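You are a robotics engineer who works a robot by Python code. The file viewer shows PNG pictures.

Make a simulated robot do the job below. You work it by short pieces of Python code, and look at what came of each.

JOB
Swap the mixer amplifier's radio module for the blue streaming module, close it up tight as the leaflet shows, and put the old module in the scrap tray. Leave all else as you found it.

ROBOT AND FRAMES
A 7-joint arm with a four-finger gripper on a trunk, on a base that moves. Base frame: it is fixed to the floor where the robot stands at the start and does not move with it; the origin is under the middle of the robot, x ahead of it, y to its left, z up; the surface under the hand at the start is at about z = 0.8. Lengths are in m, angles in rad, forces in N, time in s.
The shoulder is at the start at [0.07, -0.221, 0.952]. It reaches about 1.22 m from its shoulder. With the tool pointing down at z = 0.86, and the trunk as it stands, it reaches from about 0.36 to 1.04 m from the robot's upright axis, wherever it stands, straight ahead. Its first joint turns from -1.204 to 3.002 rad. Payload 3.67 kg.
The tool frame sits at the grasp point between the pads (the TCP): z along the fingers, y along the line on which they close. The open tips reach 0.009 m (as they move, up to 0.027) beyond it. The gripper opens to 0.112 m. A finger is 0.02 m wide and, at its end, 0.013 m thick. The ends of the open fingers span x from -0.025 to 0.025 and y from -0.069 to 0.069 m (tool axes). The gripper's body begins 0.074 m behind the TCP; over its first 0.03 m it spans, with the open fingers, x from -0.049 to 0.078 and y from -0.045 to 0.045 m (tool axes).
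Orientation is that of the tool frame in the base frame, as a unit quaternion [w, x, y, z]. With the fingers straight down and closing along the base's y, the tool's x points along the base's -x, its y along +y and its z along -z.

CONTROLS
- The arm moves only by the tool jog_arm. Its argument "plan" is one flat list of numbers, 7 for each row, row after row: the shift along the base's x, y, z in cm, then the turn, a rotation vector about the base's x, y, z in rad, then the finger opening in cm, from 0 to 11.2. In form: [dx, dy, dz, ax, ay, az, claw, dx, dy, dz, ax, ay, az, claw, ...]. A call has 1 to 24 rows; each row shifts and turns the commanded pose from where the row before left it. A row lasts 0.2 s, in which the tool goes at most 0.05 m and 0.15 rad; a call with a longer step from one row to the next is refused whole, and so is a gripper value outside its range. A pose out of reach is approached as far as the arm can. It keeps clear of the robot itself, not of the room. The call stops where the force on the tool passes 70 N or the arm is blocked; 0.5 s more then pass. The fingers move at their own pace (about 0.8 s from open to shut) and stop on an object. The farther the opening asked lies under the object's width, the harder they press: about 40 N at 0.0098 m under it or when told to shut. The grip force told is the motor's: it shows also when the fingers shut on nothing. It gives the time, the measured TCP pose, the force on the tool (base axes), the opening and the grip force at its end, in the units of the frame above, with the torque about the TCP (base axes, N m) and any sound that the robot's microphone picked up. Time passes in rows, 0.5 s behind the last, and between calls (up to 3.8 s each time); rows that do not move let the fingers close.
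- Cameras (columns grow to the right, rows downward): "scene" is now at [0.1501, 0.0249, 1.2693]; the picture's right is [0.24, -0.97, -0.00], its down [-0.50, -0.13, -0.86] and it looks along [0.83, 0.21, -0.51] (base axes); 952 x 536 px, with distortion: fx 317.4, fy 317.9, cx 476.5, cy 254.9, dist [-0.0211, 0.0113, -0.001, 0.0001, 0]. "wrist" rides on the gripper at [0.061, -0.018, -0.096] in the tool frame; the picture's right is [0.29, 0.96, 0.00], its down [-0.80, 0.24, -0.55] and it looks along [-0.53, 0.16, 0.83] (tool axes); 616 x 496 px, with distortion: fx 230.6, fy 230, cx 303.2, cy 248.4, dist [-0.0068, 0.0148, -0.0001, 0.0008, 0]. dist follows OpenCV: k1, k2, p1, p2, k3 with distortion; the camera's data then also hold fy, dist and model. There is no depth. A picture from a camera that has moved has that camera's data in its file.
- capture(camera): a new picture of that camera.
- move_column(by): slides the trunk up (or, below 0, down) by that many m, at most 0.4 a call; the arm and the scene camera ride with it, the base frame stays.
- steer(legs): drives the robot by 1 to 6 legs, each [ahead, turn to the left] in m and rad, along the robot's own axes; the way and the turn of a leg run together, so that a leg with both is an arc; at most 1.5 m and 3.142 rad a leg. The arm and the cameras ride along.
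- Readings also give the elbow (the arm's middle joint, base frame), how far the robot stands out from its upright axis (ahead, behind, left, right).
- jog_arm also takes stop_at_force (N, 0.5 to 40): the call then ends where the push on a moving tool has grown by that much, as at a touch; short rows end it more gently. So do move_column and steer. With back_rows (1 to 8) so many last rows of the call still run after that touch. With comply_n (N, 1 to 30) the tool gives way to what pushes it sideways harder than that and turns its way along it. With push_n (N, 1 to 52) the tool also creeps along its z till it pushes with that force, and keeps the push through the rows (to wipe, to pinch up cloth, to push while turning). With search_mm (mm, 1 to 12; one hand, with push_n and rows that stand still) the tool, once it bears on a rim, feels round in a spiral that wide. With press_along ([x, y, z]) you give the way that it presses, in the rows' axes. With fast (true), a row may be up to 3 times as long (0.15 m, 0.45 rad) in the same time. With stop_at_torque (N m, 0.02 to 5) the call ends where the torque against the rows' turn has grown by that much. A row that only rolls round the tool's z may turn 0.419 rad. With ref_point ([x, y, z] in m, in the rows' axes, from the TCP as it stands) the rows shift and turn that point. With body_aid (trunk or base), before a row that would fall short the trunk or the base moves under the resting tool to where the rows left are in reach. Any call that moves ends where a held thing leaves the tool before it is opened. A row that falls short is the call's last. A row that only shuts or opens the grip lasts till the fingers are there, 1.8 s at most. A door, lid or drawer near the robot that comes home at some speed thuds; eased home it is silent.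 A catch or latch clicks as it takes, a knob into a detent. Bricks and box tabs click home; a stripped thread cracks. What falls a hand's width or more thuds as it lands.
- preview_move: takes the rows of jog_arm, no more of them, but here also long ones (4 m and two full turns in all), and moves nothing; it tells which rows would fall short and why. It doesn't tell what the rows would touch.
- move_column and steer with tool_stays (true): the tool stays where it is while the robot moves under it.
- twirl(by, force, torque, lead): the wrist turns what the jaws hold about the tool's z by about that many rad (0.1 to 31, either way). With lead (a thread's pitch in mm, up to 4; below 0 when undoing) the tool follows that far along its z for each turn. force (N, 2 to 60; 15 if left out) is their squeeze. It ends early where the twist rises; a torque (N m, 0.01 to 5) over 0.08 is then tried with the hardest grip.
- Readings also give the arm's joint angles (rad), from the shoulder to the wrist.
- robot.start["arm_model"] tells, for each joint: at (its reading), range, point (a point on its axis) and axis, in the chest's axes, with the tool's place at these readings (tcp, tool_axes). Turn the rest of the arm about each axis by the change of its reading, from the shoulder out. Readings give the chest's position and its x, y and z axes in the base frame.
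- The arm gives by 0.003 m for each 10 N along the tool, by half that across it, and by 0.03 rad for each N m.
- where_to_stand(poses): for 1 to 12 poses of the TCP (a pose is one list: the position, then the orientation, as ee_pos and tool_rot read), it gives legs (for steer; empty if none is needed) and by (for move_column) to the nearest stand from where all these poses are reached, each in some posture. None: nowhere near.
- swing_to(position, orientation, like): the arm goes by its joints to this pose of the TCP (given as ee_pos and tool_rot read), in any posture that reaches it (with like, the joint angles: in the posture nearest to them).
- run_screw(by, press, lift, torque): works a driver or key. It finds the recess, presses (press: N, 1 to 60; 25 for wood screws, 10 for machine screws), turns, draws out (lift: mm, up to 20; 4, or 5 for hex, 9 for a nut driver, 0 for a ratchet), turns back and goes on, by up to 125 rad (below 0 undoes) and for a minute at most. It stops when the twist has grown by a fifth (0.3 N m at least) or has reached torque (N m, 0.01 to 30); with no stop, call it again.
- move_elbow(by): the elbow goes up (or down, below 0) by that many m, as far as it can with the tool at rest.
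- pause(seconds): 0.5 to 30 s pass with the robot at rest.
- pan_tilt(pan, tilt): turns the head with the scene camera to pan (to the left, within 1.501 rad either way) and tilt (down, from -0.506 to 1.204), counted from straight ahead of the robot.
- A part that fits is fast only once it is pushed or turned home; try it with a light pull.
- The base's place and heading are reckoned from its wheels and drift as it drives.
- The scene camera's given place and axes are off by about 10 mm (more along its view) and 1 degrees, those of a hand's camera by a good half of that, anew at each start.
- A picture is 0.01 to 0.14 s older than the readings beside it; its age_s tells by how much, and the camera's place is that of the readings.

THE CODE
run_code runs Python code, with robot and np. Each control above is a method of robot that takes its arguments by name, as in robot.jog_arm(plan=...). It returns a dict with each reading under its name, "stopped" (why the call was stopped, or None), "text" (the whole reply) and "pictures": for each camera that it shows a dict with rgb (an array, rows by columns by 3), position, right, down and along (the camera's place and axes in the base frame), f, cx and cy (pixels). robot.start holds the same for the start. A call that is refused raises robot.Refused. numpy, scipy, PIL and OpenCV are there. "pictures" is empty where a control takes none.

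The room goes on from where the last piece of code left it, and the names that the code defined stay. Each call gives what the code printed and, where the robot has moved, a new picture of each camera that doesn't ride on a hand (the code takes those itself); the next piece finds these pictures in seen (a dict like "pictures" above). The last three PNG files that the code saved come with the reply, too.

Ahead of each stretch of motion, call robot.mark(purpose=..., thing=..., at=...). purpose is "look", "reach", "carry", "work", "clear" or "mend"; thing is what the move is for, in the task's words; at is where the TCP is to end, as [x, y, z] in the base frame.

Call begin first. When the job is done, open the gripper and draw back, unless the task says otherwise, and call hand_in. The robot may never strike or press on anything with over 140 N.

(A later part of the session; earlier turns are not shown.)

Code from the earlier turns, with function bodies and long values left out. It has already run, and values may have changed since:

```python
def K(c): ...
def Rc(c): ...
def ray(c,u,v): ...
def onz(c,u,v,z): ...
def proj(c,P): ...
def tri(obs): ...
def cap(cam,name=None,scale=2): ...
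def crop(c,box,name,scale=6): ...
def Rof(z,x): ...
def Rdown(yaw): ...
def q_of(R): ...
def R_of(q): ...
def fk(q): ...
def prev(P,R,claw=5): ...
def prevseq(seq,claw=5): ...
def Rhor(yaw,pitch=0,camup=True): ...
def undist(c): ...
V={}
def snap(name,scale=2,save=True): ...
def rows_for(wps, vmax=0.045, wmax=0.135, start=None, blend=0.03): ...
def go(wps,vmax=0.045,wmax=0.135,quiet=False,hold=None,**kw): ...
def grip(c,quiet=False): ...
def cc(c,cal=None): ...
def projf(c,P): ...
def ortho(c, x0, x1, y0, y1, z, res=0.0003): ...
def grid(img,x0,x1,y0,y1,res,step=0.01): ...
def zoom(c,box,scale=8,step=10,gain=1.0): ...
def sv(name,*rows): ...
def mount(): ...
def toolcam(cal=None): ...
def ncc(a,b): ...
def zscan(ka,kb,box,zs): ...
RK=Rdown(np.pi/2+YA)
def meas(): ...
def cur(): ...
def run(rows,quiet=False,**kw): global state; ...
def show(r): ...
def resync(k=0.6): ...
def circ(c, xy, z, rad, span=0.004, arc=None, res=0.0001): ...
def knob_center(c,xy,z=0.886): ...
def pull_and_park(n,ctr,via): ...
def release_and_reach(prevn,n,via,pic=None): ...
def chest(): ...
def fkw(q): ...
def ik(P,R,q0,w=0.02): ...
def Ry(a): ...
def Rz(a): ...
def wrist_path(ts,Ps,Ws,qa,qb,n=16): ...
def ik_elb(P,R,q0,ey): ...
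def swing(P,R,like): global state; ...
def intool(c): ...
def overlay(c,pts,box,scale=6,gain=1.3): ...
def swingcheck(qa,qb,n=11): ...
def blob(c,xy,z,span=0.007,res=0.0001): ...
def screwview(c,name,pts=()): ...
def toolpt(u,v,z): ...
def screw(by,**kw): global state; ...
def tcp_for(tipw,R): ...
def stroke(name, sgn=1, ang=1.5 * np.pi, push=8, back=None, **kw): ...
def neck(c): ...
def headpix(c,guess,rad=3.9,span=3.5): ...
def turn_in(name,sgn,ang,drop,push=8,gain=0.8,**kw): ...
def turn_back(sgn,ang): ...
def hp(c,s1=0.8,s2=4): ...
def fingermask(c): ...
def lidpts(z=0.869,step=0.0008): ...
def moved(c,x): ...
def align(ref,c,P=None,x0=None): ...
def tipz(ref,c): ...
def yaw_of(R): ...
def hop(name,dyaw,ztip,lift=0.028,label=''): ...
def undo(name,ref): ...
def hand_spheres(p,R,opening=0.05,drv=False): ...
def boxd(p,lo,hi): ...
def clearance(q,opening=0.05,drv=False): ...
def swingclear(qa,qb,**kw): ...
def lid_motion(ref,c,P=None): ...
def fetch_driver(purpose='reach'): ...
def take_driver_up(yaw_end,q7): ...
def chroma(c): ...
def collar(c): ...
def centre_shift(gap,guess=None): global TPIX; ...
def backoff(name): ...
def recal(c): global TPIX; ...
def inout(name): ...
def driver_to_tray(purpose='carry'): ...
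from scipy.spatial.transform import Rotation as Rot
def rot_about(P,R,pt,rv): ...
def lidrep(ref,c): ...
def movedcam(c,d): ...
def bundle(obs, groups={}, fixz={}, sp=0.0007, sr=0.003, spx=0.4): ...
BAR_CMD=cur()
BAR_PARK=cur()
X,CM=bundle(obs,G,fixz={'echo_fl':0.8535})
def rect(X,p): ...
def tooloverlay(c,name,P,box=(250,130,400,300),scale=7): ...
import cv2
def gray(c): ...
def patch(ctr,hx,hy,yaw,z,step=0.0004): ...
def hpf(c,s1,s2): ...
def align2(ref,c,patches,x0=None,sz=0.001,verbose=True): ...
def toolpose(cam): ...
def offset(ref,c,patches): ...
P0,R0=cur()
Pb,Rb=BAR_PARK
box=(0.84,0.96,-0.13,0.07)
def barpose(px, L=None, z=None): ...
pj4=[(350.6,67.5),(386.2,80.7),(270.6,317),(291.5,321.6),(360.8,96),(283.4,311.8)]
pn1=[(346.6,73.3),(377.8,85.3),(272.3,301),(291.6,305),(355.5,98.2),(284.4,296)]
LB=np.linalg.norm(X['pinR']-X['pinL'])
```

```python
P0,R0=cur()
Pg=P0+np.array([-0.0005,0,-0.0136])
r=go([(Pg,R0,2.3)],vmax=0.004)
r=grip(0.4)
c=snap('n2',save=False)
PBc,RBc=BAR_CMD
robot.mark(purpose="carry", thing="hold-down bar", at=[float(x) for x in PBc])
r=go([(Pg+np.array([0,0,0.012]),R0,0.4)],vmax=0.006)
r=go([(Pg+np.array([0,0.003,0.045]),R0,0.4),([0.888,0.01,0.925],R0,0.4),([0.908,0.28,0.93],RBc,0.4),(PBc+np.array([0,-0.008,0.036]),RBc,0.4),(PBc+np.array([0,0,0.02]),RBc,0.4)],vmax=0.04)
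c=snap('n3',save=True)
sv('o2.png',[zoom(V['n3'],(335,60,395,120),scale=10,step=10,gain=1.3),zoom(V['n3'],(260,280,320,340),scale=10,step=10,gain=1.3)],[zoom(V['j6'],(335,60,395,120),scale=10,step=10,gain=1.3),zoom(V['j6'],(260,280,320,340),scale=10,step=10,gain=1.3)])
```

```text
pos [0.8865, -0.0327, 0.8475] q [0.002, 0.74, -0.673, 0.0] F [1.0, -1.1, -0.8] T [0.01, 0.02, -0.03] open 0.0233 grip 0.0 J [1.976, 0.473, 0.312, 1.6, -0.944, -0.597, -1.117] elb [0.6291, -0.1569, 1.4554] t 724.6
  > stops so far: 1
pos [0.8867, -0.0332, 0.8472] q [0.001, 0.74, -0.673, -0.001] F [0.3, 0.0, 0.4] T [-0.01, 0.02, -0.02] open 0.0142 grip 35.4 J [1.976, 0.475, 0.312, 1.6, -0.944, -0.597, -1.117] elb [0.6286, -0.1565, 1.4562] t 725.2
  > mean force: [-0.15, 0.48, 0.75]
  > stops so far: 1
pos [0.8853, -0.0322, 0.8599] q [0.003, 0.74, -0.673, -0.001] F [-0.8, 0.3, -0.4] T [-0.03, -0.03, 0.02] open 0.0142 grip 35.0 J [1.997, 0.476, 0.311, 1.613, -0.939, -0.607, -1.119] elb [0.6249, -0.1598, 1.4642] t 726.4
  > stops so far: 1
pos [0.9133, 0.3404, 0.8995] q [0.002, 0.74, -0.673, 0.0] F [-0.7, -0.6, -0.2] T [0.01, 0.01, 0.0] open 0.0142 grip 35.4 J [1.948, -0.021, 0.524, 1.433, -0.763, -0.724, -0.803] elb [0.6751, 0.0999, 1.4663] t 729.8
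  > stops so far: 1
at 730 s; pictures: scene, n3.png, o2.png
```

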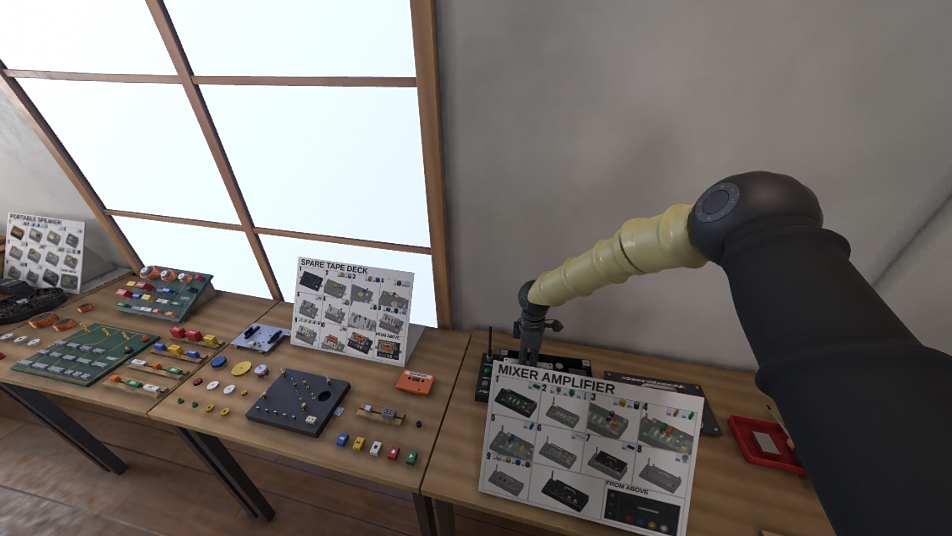

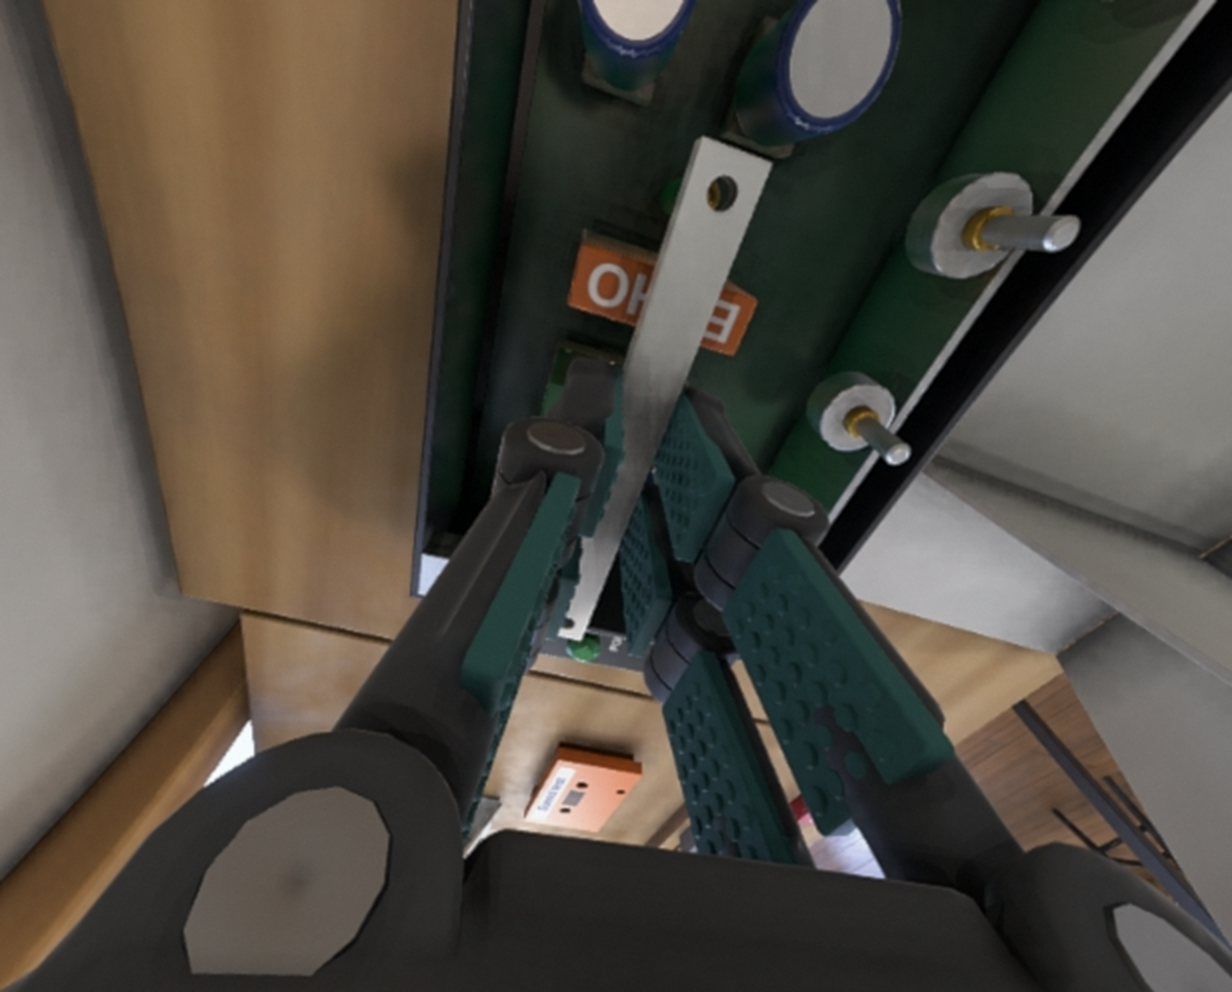

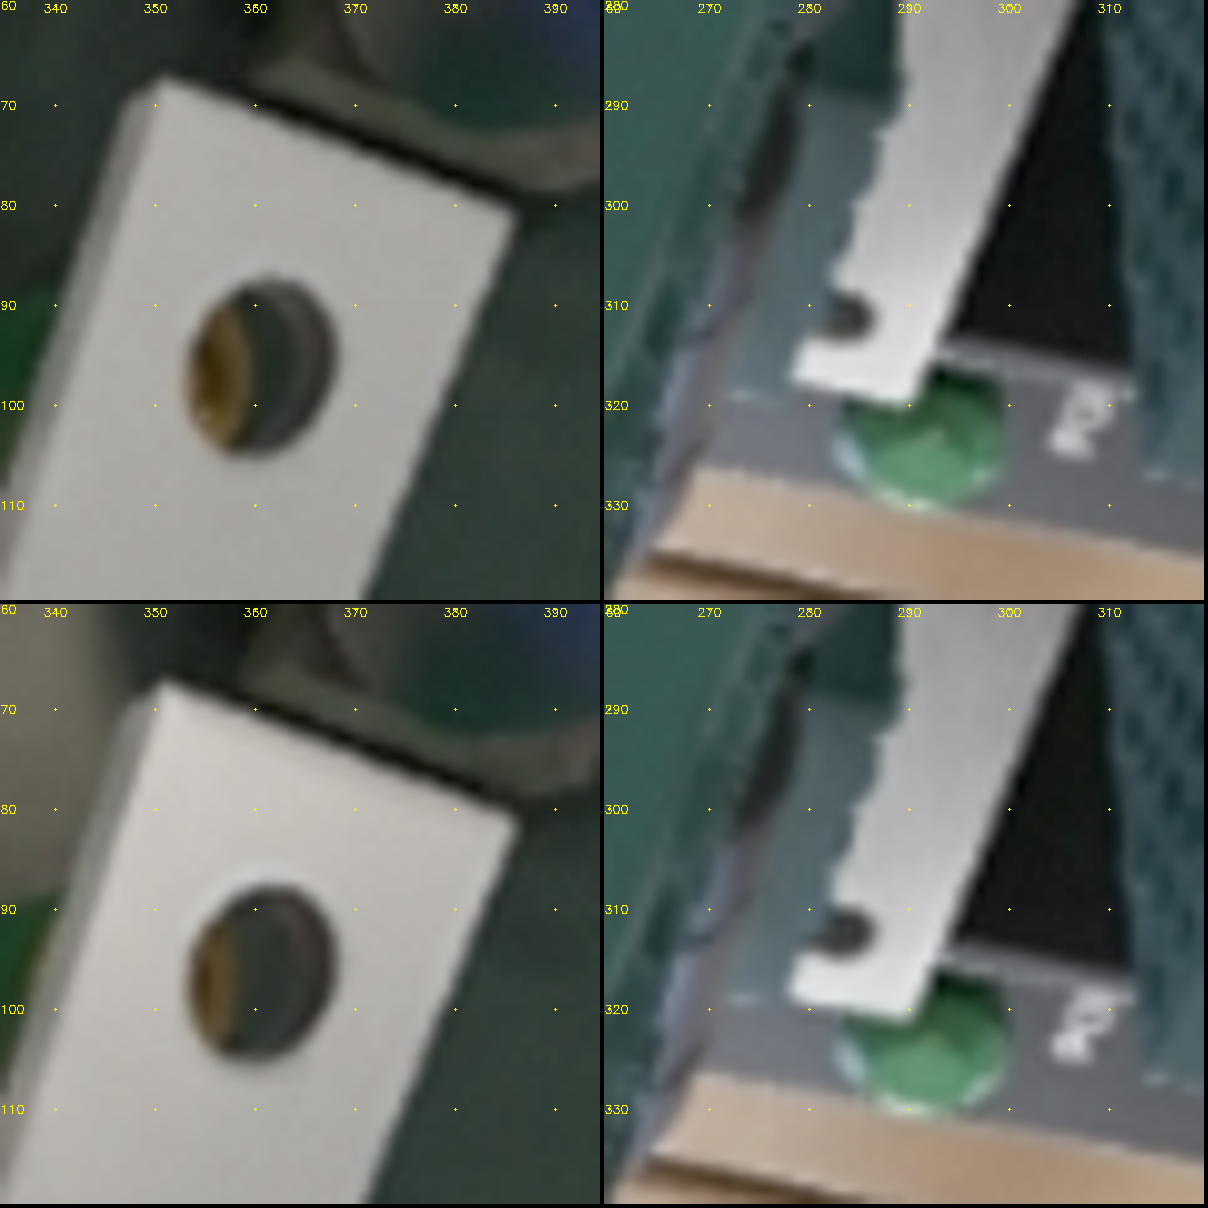

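```python
def disc(ctr,r0,r1,z,step=0.0003):
    a,b=np.meshgrid(np.arange(-r1,r1,step),np.arange(-r1,r1,step)); rr=np.hypot(a,b); m=(rr<r1)&(rr>=r0)
    return np.c_[ctr[0]+a[m],ctr[1]+b[m],np.full(m.sum(),z)]
PATCH_BAR=[patch((0.935,0.3028),0.005,0.0075,0.096,0.8535,0.0002),patch((0.8955,0.299),0.0035,0.0075,0.096,0.8535,0.0002),
           disc((0.9042,0.2434),0.007,0.0125,0.8555),disc((0.8522,0.257),0,0.003,0.8797,0.00015),disc((0.8474,0.3086),0,0.003,0.8797,0.00015),
           disc((0.8522,0.257),0.008,0.012,0.857),disc((0.8474,0.3086),0.008,0.012,0.857)]
for k in ['j4','j6','n3']:
    pr,Rr,pn,Rn=offset(V['j5'],V[k],PATCH_BAR)
    print(k,'tcp diff',np.round(pn-pr,4),'rot',np.round(Rot.from_matrix(Rn@Rr.T).as_rotvec(),4),'holes',[np.round(pn+Rn@h-pr-Rr@h,4) for h in (np.array([0.065,0,0.026]),np.array([-0.06,0,0.026]))])
pr,Rr,pn,Rn=offset(V['j6'],V['n3'],PATCH_BAR)
print('tcp diff',np.round(pn-pr,4),'rot',np.round(Rot.from_matrix(Rn@Rr.T).as_rotvec(),4),'holes',[np.round(pn+Rn@h-pr-Rr@h,4) for h in (np.array([0.065,0,0.026]),np.array([-0.06,0,0.026]))])
```

```text
fit 0.17 [3750, 2625, 1771, 1253, 1253, 2788, 2788] d [-0.0004 -0.0004 -0.0013 -0.0005 -0.0001 -0.0011  0.     -0.     -0.      0.     -0.      0.      0.    ]
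j4 tcp diff [0.0001 0.0001 0.0003] rot [-0.0004 -0.0021 -0.0019] holes [array([0.    , 0.0001, 0.0003]), array([0.0002, 0.0001, 0.0002])]
fit 0.33 [3750, 2625, 1791, 1253, 1253, 2788, 2788] d [-0.0013  0.0024 -0.0009  0.0003  0.0003 -0.0019  0.     -0.      0.0008 -0.0005 -0.0006  0.      0.    ]
j6 tcp diff [ 0.0003 -0.0006  0.0193] rot [-0.0008  0.0035 -0.0015] holes [array([ 0.0001, -0.0006,  0.0193]), array([ 0.0003, -0.0006,  0.0193])]
fit 0.35 [3750, 2625, 1791, 1253, 1253, 2788, 2788] d [-0.0017  0.0024  0.0007 -0.0008 -0.0004 -0.0024  0.      0.      0.0001  0.     -0.0007 -0.0001 -0.    ]
n3 tcp diff [ 0.0005 -0.0005  0.0189] rot [0.0014 0.0042 0.0033] holes [array([ 0.0006, -0.0004,  0.0188]), array([ 0.0002, -0.0004,  0.019 ])]
fit 0.18 [3750, 2625, 2408, 1253, 1253, 2788, 2788] d [-0.0005  0.0002  0.0017 -0.0011 -0.0007 -0.0006  0.     -0.      0.     -0.      0.      0.      0.    ]
tcp diff [ 0.0003  0.0001 -0.0004] rot [0.002  0.001  0.0049] holes [array([ 0.0005,  0.0002, -0.0005]), array([-0.0001,  0.0001, -0.0003])]
at 730 s; pictures: none, as the robot has not moved
```

```python
PB2=PBc+np.array([-0.0003,0.0003,0]); RB2=Rz(-0.003)@RBc
robot.mark(purpose="work", thing="hold-down bar", at=[float(x) for x in PB2])
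r=go([(PB2+np.array([0,0,0.012]),RB2,0.4),(PB2+np.array([0,0,-0.002]),RB2,0.4)],vmax=0.0018,stop_at_force=4)
c=snap('n4',save=True)
pr,Rr,pn,Rn=offset(V['j5'],V['n4'],PATCH_BAR)
print('tcp diff',np.round(pn-pr,4),'rot',np.round(Rot.from_matrix(Rn@Rr.T).as_rotvec(),4),'holes',[np.round(pn+Rn@h-pr-Rr@h,4) for h in (np.array([0.065,0,0.026]),np.array([-0.06,0,0.026]))])
sv('o2.png',[zoom(V['n4'],(335,60,395,120),scale=10,step=10,gain=1.3),zoom(V['n4'],(260,280,320,340),scale=10,step=10,gain=1.3)],[zoom(V['j5'],(335,60,395,120),scale=10,step=10,gain=1.3),zoom(V['j5'],(260,280,320,340),scale=10,step=10,gain=1.3)])
```

```text
pos [0.9134, 0.3396, 0.8881] q [0.002, 0.74, -0.672, -0.001] F [-1.2, -0.4, 0.7] T [0.02, 0.03, 0.05] open 0.0142 grip 35.3 J [1.927, -0.019, 0.525, 1.422, -0.778, -0.719, -0.798] elb [0.6824, 0.0996, 1.4569] t 732.5
  > stops so far: 1
  > stopped in row 11: the force on the tool changed by as much as was asked; the commanded pose now lies on the row's line, as far along as the tool got
fit 0.24 [3750, 2625, 1791, 1253, 1253, 2788, 2788] d [-0.0002  0.0036  0.0004 -0.0012  0.0005 -0.001  -0.     -0.      0.      0.0001 -0.      0.      0.    ]
tcp diff [ 0.0007 -0.0005  0.0068] rot [0.0022 0.0037 0.0046] holes [array([ 0.0009, -0.0004,  0.0066]), array([ 0.0003, -0.0005,  0.007 ])]
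at 732 s; pictures: scene, n4.png, o2.png
```

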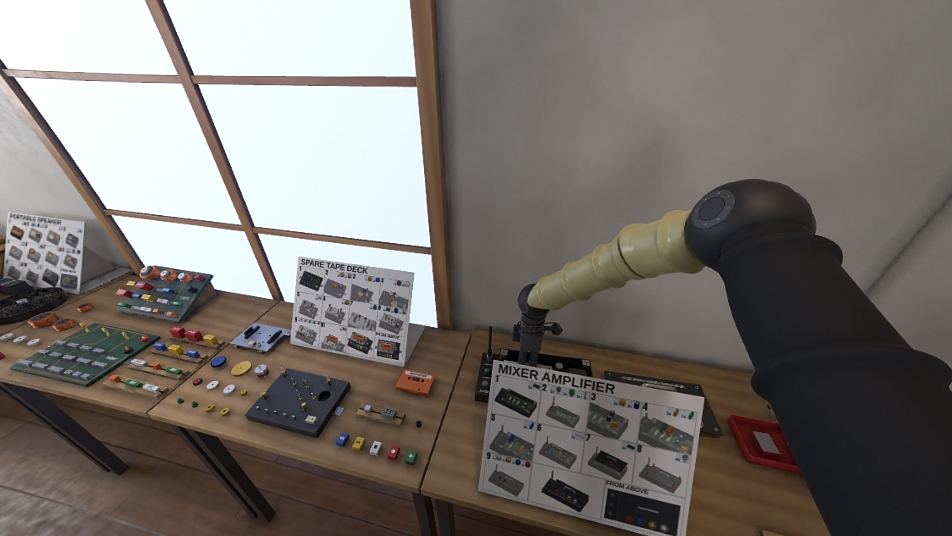

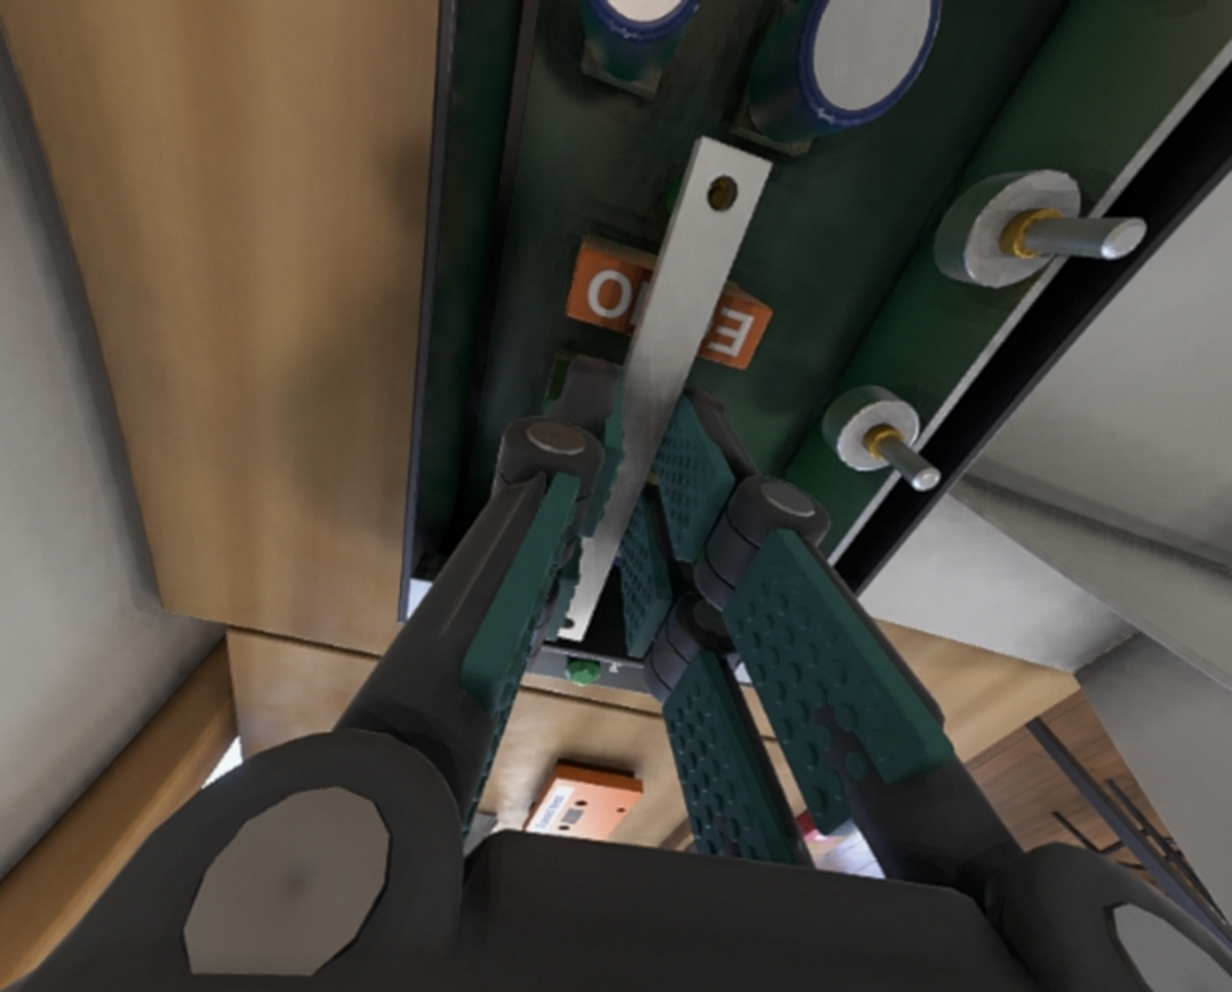

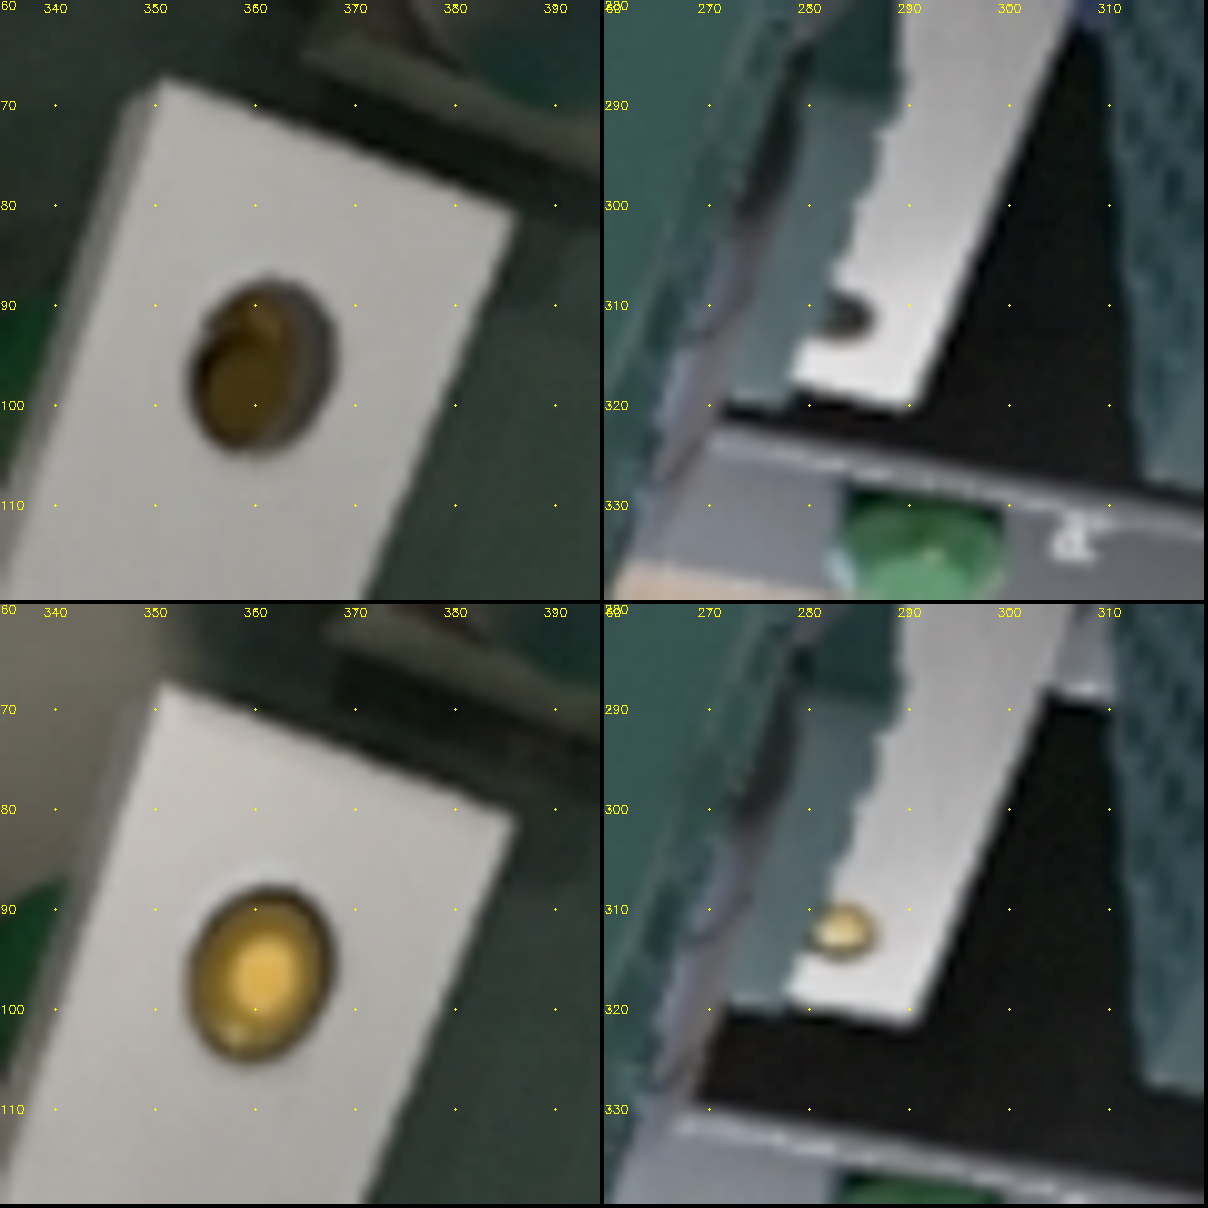

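```python
r=run([[-0.07,0.08,0,0,0,-0.005,0.4]],quiet=True)
r=run([[0]*6+[0.4]]*4,push_n=14,search_mm=2)
c=snap('n5',save=True)
pr,Rr,pn,Rn=offset(V['j5'],V['n5'],PATCH_BAR)
print('tcp diff',np.round(pn-pr,4),'rot',np.round(Rot.from_matrix(Rn@Rr.T).as_rotvec(),4),'holes',[np.round(pn+Rn@h-pr-Rr@h,4) for h in (np.array([0.065,0,0.026]),np.array([-0.06,0,0.026]))])
sv('o2.png',[zoom(V['n5'],(335,60,395,120),scale=10,step=10,gain=1.3),zoom(V['n5'],(260,280,320,340),scale=10,step=10,gain=1.3)],[zoom(V['j5'],(335,60,395,120),scale=10,step=10,gain=1.3),zoom(V['j5'],(260,280,320,340),scale=10,step=10,gain=1.3)])
```

```text
pos [0.9121, 0.339, 0.8818] q [-0.001, 0.744, -0.669, 0.001] F [1.5, 4.9, 0.6] T [0.09, 0.0, 0.0] open 0.0142 grip 34.9 J [1.925, -0.028, 0.513, 1.428, -0.78, -0.698, -0.799] elb [0.6777, 0.1041, 1.4542] t 739.8
  > mean force: [1.31, -0.26, 6.75]
  > the tool went since the first touch: [-0.0001, -0.001, -0.0001]
  > stops so far: 1
  > stopped in row 4: it sank and bears again, or is held from two sides; the commanded pose is now the measured one
fit 0.17 [3750, 2625, 1791, 1253, 1253, 2788, 2788] d [-0.0008  0.0009 -0.0001 -0.0007  0.0004 -0.0005  0.      0.     -0.      0.      0.     -0.     -0.    ]
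tcp diff [-0.0005 -0.0004  0.0004] rot [ 0.0028 -0.0055  0.013 ] holes [array([ 0.0004, -0.0002,  0.0003]), array([-0.0012, -0.0004,  0.0006])]
at 740 s; pictures: scene, n5.png, o2.png
```

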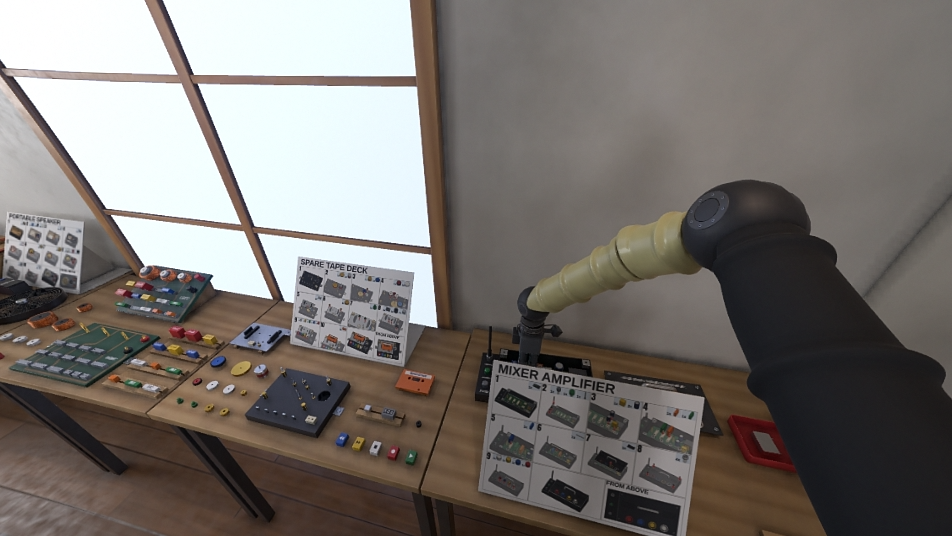

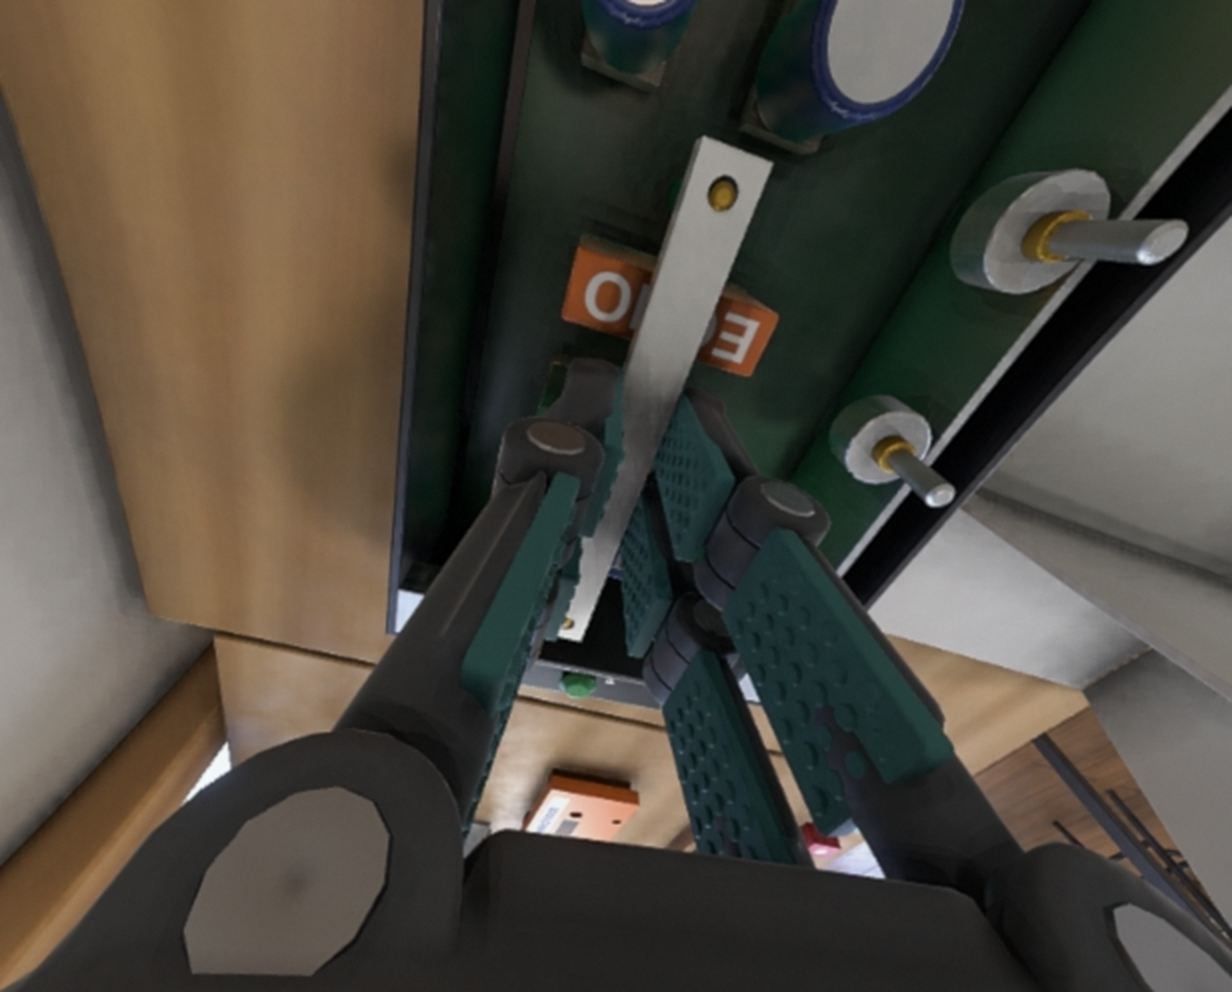

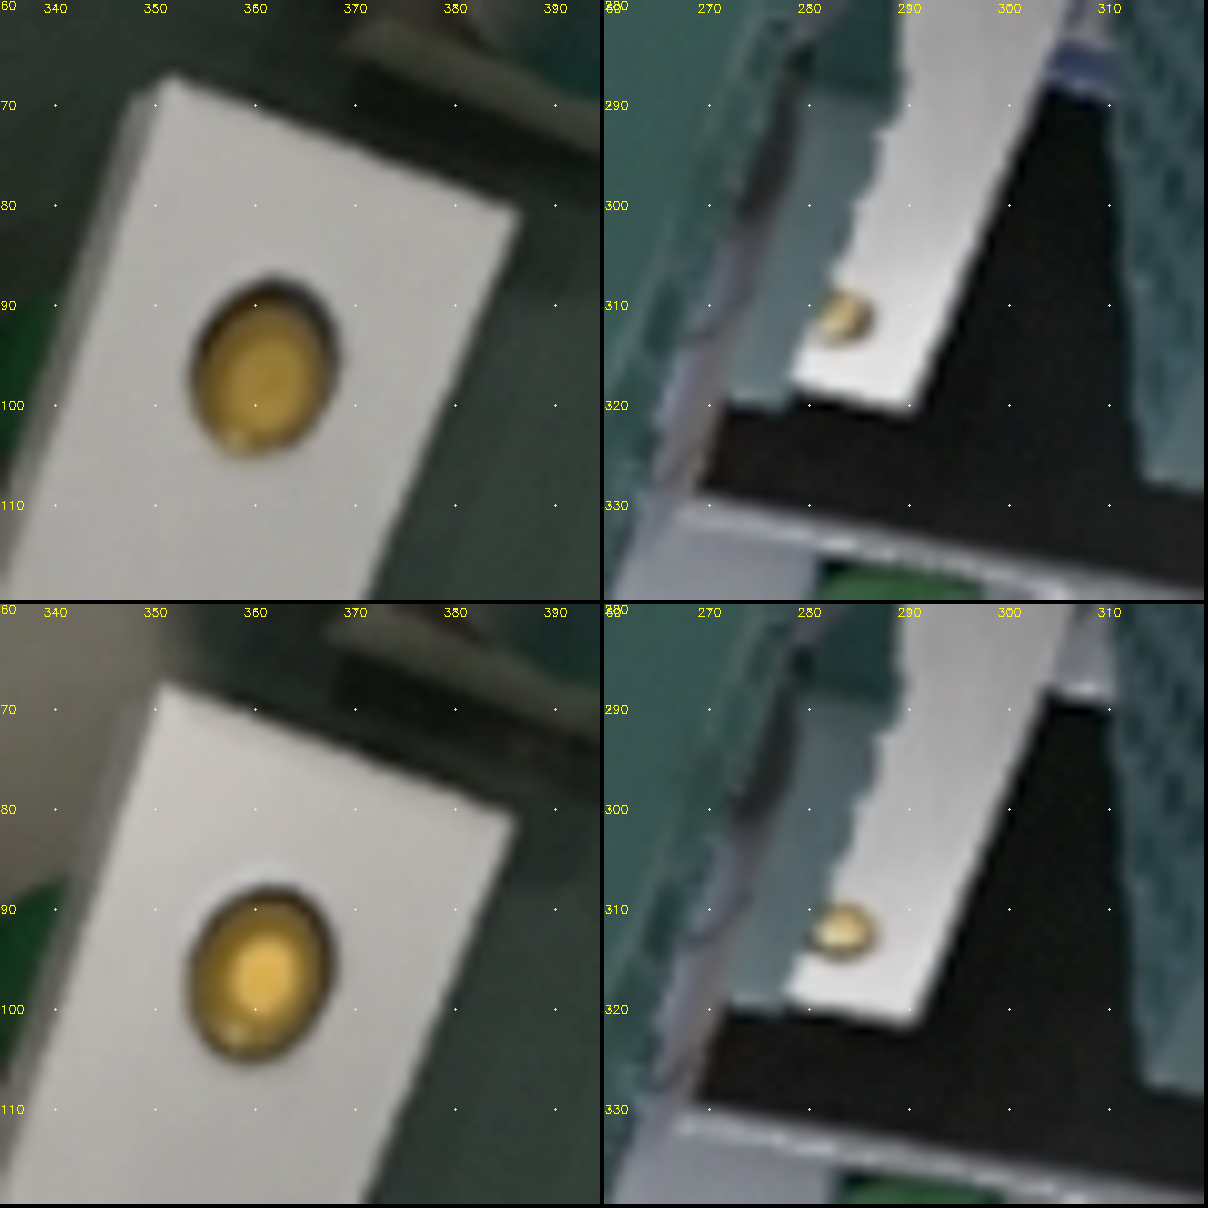

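```python
resync(); P0,R0=cur()
robot.mark(purpose="clear", thing="hold-down bar", at=[float(x) for x in P0+np.array([0,0,0.05])])
r=run([[0.02,0.06,0.02,0,0,0,0.4],[0,0,0,0,0,0,1.8],[0,0,0.1,0,0,0,2.4],[0,0,0.6,0,0,0,2.6],[0,0,1.3,0,0,0,2.8]])
c=snap('n6',save=True)
PLID=np.array([0.9165+0.0311,0.2878-0.3155,0.9055-0.0467]); RLID=Rdown(np.pi/2+0.072)
robot.mark(purpose="reach", thing="lid handle", at=[float(x) for x in PLID])
r=go([([0.913,0.32,0.94],RK,3.0),([0.917,0.27,0.95],RK,3.0)])
c=snap('n7',save=True)
r=go([([0.944,0.01,0.94],RLID,3.2),(PLID+np.array([0,0,0.0585]),RLID,3.2)])
c=snap('n8',save=True)
out=lidrep(V['h3'],V['n8'])
```

```text
pos [0.9135, 0.3393, 0.9017] q [-0.001, 0.744, -0.669, 0.001] F [-0.7, -0.6, 0.2] T [-0.01, -0.02, 0.01] open 0.0284 grip 0.1 J [1.953, -0.021, 0.522, 1.442, -0.768, -0.716, -0.806] elb [0.6762, 0.1011, 1.4678] t 741.7
  > stops so far: 1
pos [0.9174, 0.2705, 0.9501] q [-0.002, 0.737, -0.675, 0.001] F [0.2, -0.1, 0.5] T [0.0, 0.02, -0.01] open 0.0301 grip 0.0 J [2.042, 0.084, 0.499, 1.527, -0.761, -0.73, -0.859] elb [0.6586, 0.0473, 1.511] t 743.6
  > stops so far: 1
pos [0.9484, -0.0266, 0.9173] q [-0.005, 0.731, -0.682, 0.0] F [-1.2, 0.2, -0.2] T [-0.01, -0.01, -0.01] open 0.0312 grip 0.0 J [2.012, 0.471, 0.382, 1.484, -0.855, -0.744, -1.194] elb [0.622, -0.1542, 1.4702] t 745.7
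  > stops so far: 1
Traceback (most recent call last):
  File "code69", line 7, in lid_motion
    cm,x,n=align(ref,d,P)
           ~~~~~^^^^^^^^^
  File "code53", line 26, in align
    A_,B_=hp(ref,s1,s2),hp(c,s1,s2);t=map_coordinates(A_,ur[ok].T[::-1],order=1)
          ~~^^^^^^^^^^^
  File "code53", line 4, in hp
    g=np.log(gray(c['rgb'])+15); return cv2.GaussianBlur(g,(0,0),s1)-cv2.GaussianBlur(g,(0,0),s2)
             ~~~~^^^^^^^^^^
  File "code128", line 2, in gray
    def gray(c): return cv2.cvtColor(c['rgb'],cv2.COLOR_RGB2GRAY)
                                     ~^^^^^^^
IndexError: only integers, slices (`:`), ellipsis (`...`), numpy.newaxis (`None`) and integer or boolean arrays are valid indices
at 746 s; pictures: scene, n6.png, n7.png, n8.png
```

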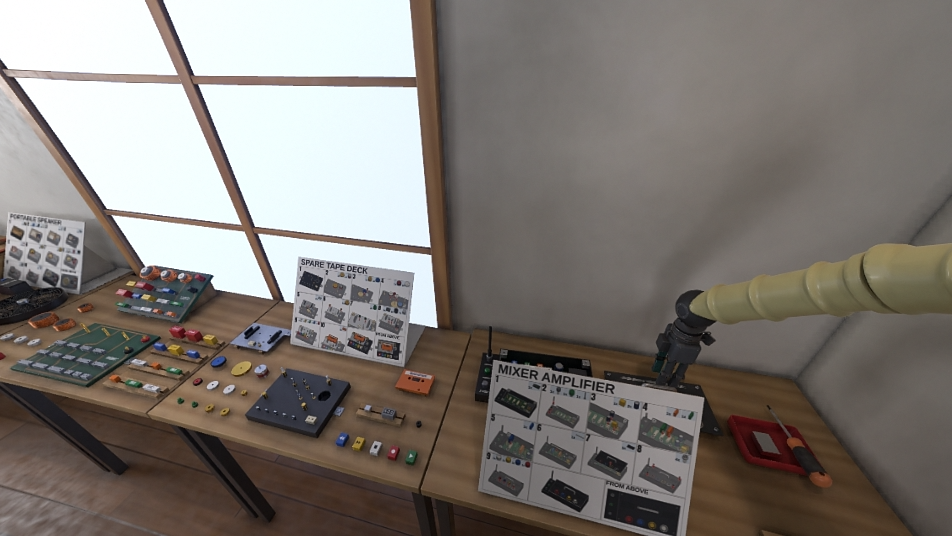

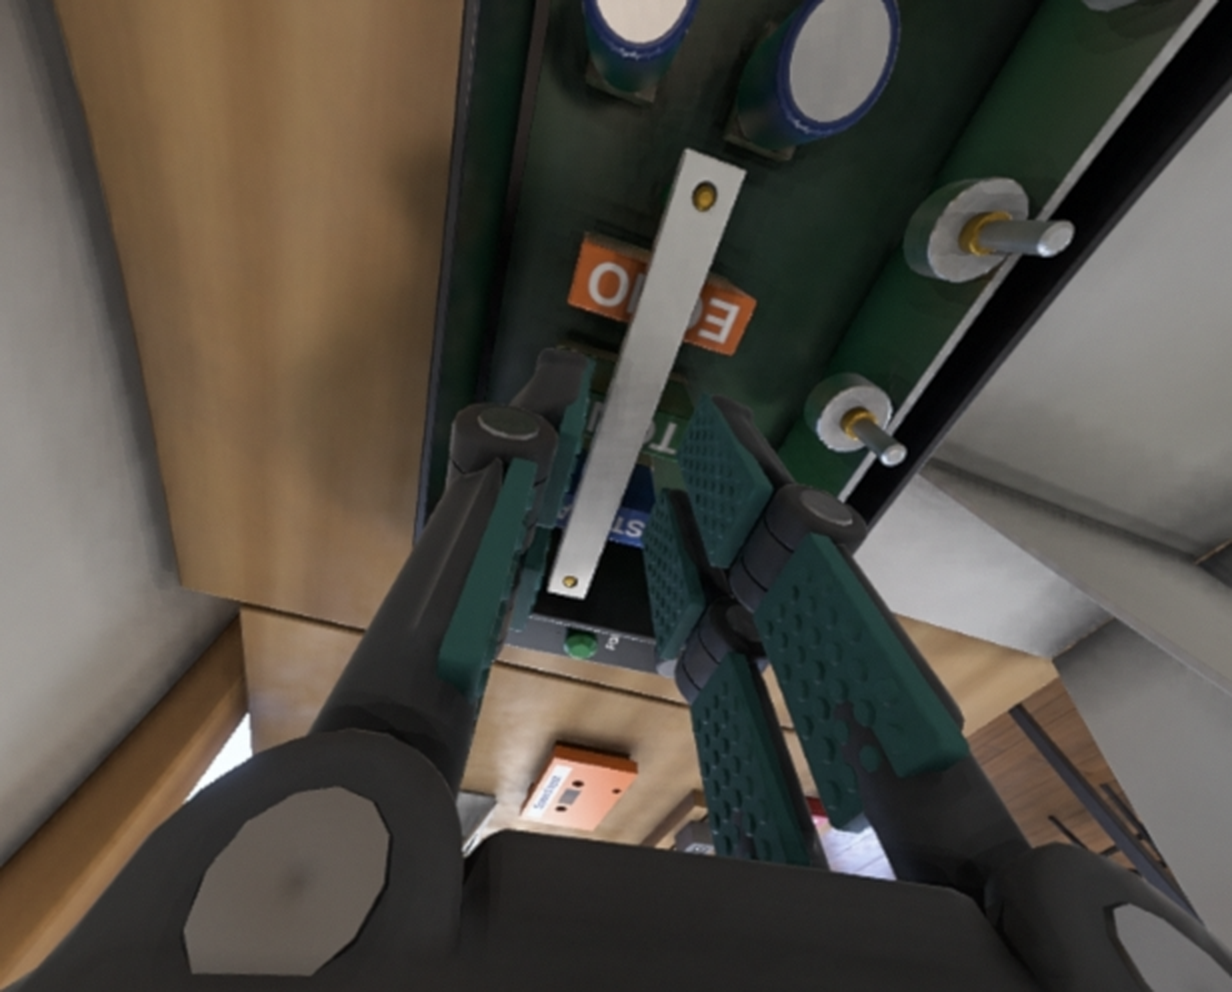

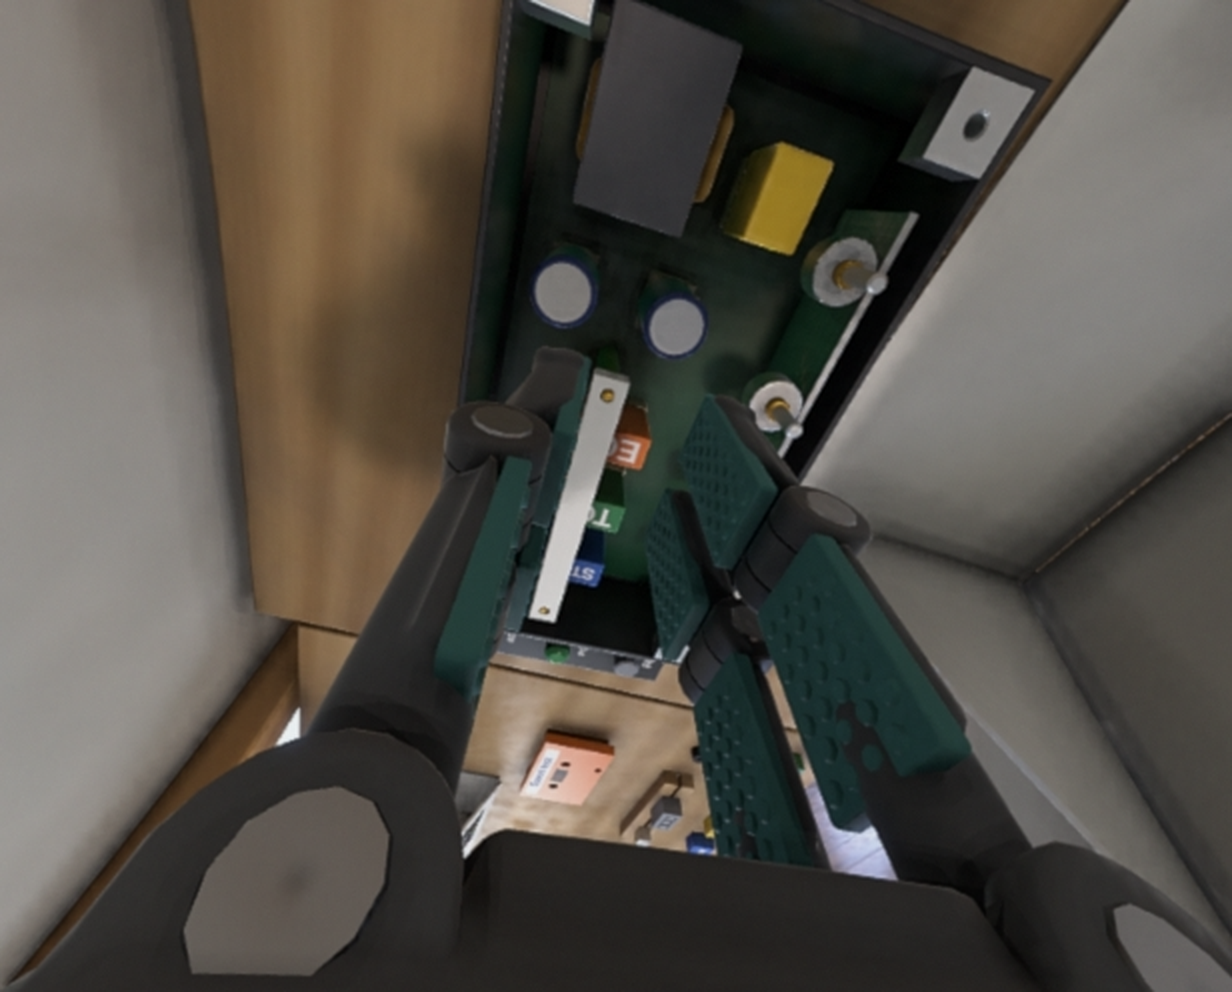

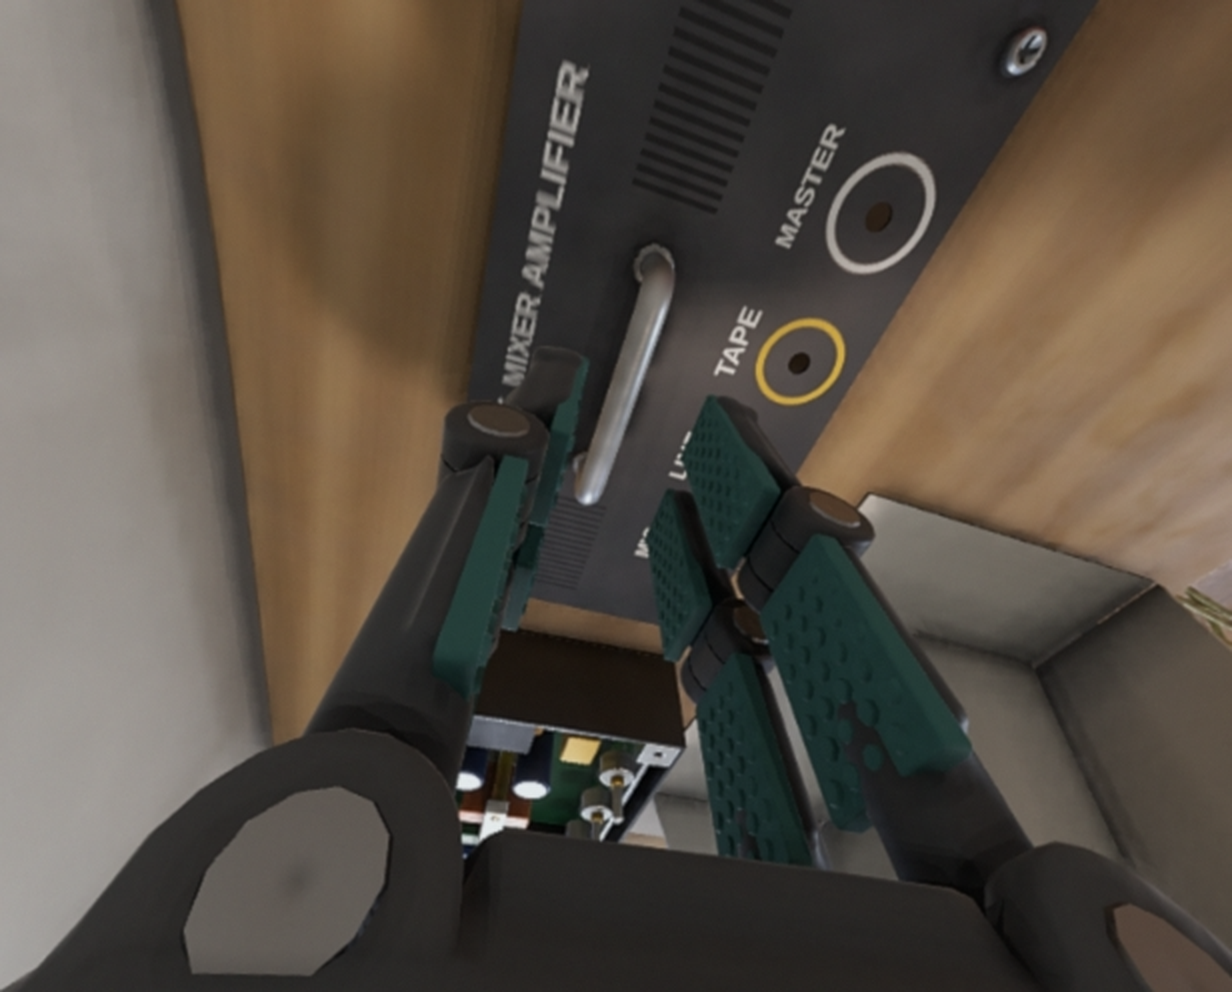

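```python
def gray(c):
    a=c['rgb'] if isinstance(c,dict) else c
    return cv2.cvtColor(a,cv2.COLOR_RGB2GRAY).astype(np.float32)
out=lidrep(V['h3'],V['n8'])
cam,x=align2(V['j3'],V['n6'],PATCH_BAR)
box=(0.885,0.945,0.255,0.425)
sv('o.png',[grid(ortho(cc(V['j3']),*box,0.862,0.00013),*box,0.00013)],[grid(ortho(cam,*box,0.862,0.00013),*box,0.00013)])
```

```text
rot [-0.0018 -0.0003 -0.0291] cam rel [ 0.0043 -0.003   0.0113  0.0015  0.0009 -0.001 ]
  FR [ 0.0262 -0.3138 -0.0441]
  BR [ 0.0265 -0.3174 -0.044 ]
  BL [ 0.0335 -0.3169 -0.0445]
  FL [ 0.0333 -0.3133 -0.0445]
  white [ 0.0275 -0.3141 -0.0441]
  red [ 0.032  -0.3138 -0.0444]
  bar [ 0.0299 -0.3158 -0.0443]
fit 0.18 [3750, 2625, 2415, 1253, 1253, 2788, 2788] d [-0.0031 -0.0002  0.0011 -0.0001 -0.0005 -0.0005  0.      0.      0.     -0.0002 -0.      0.      0.    ]
at 746 s; pictures: o.png
```

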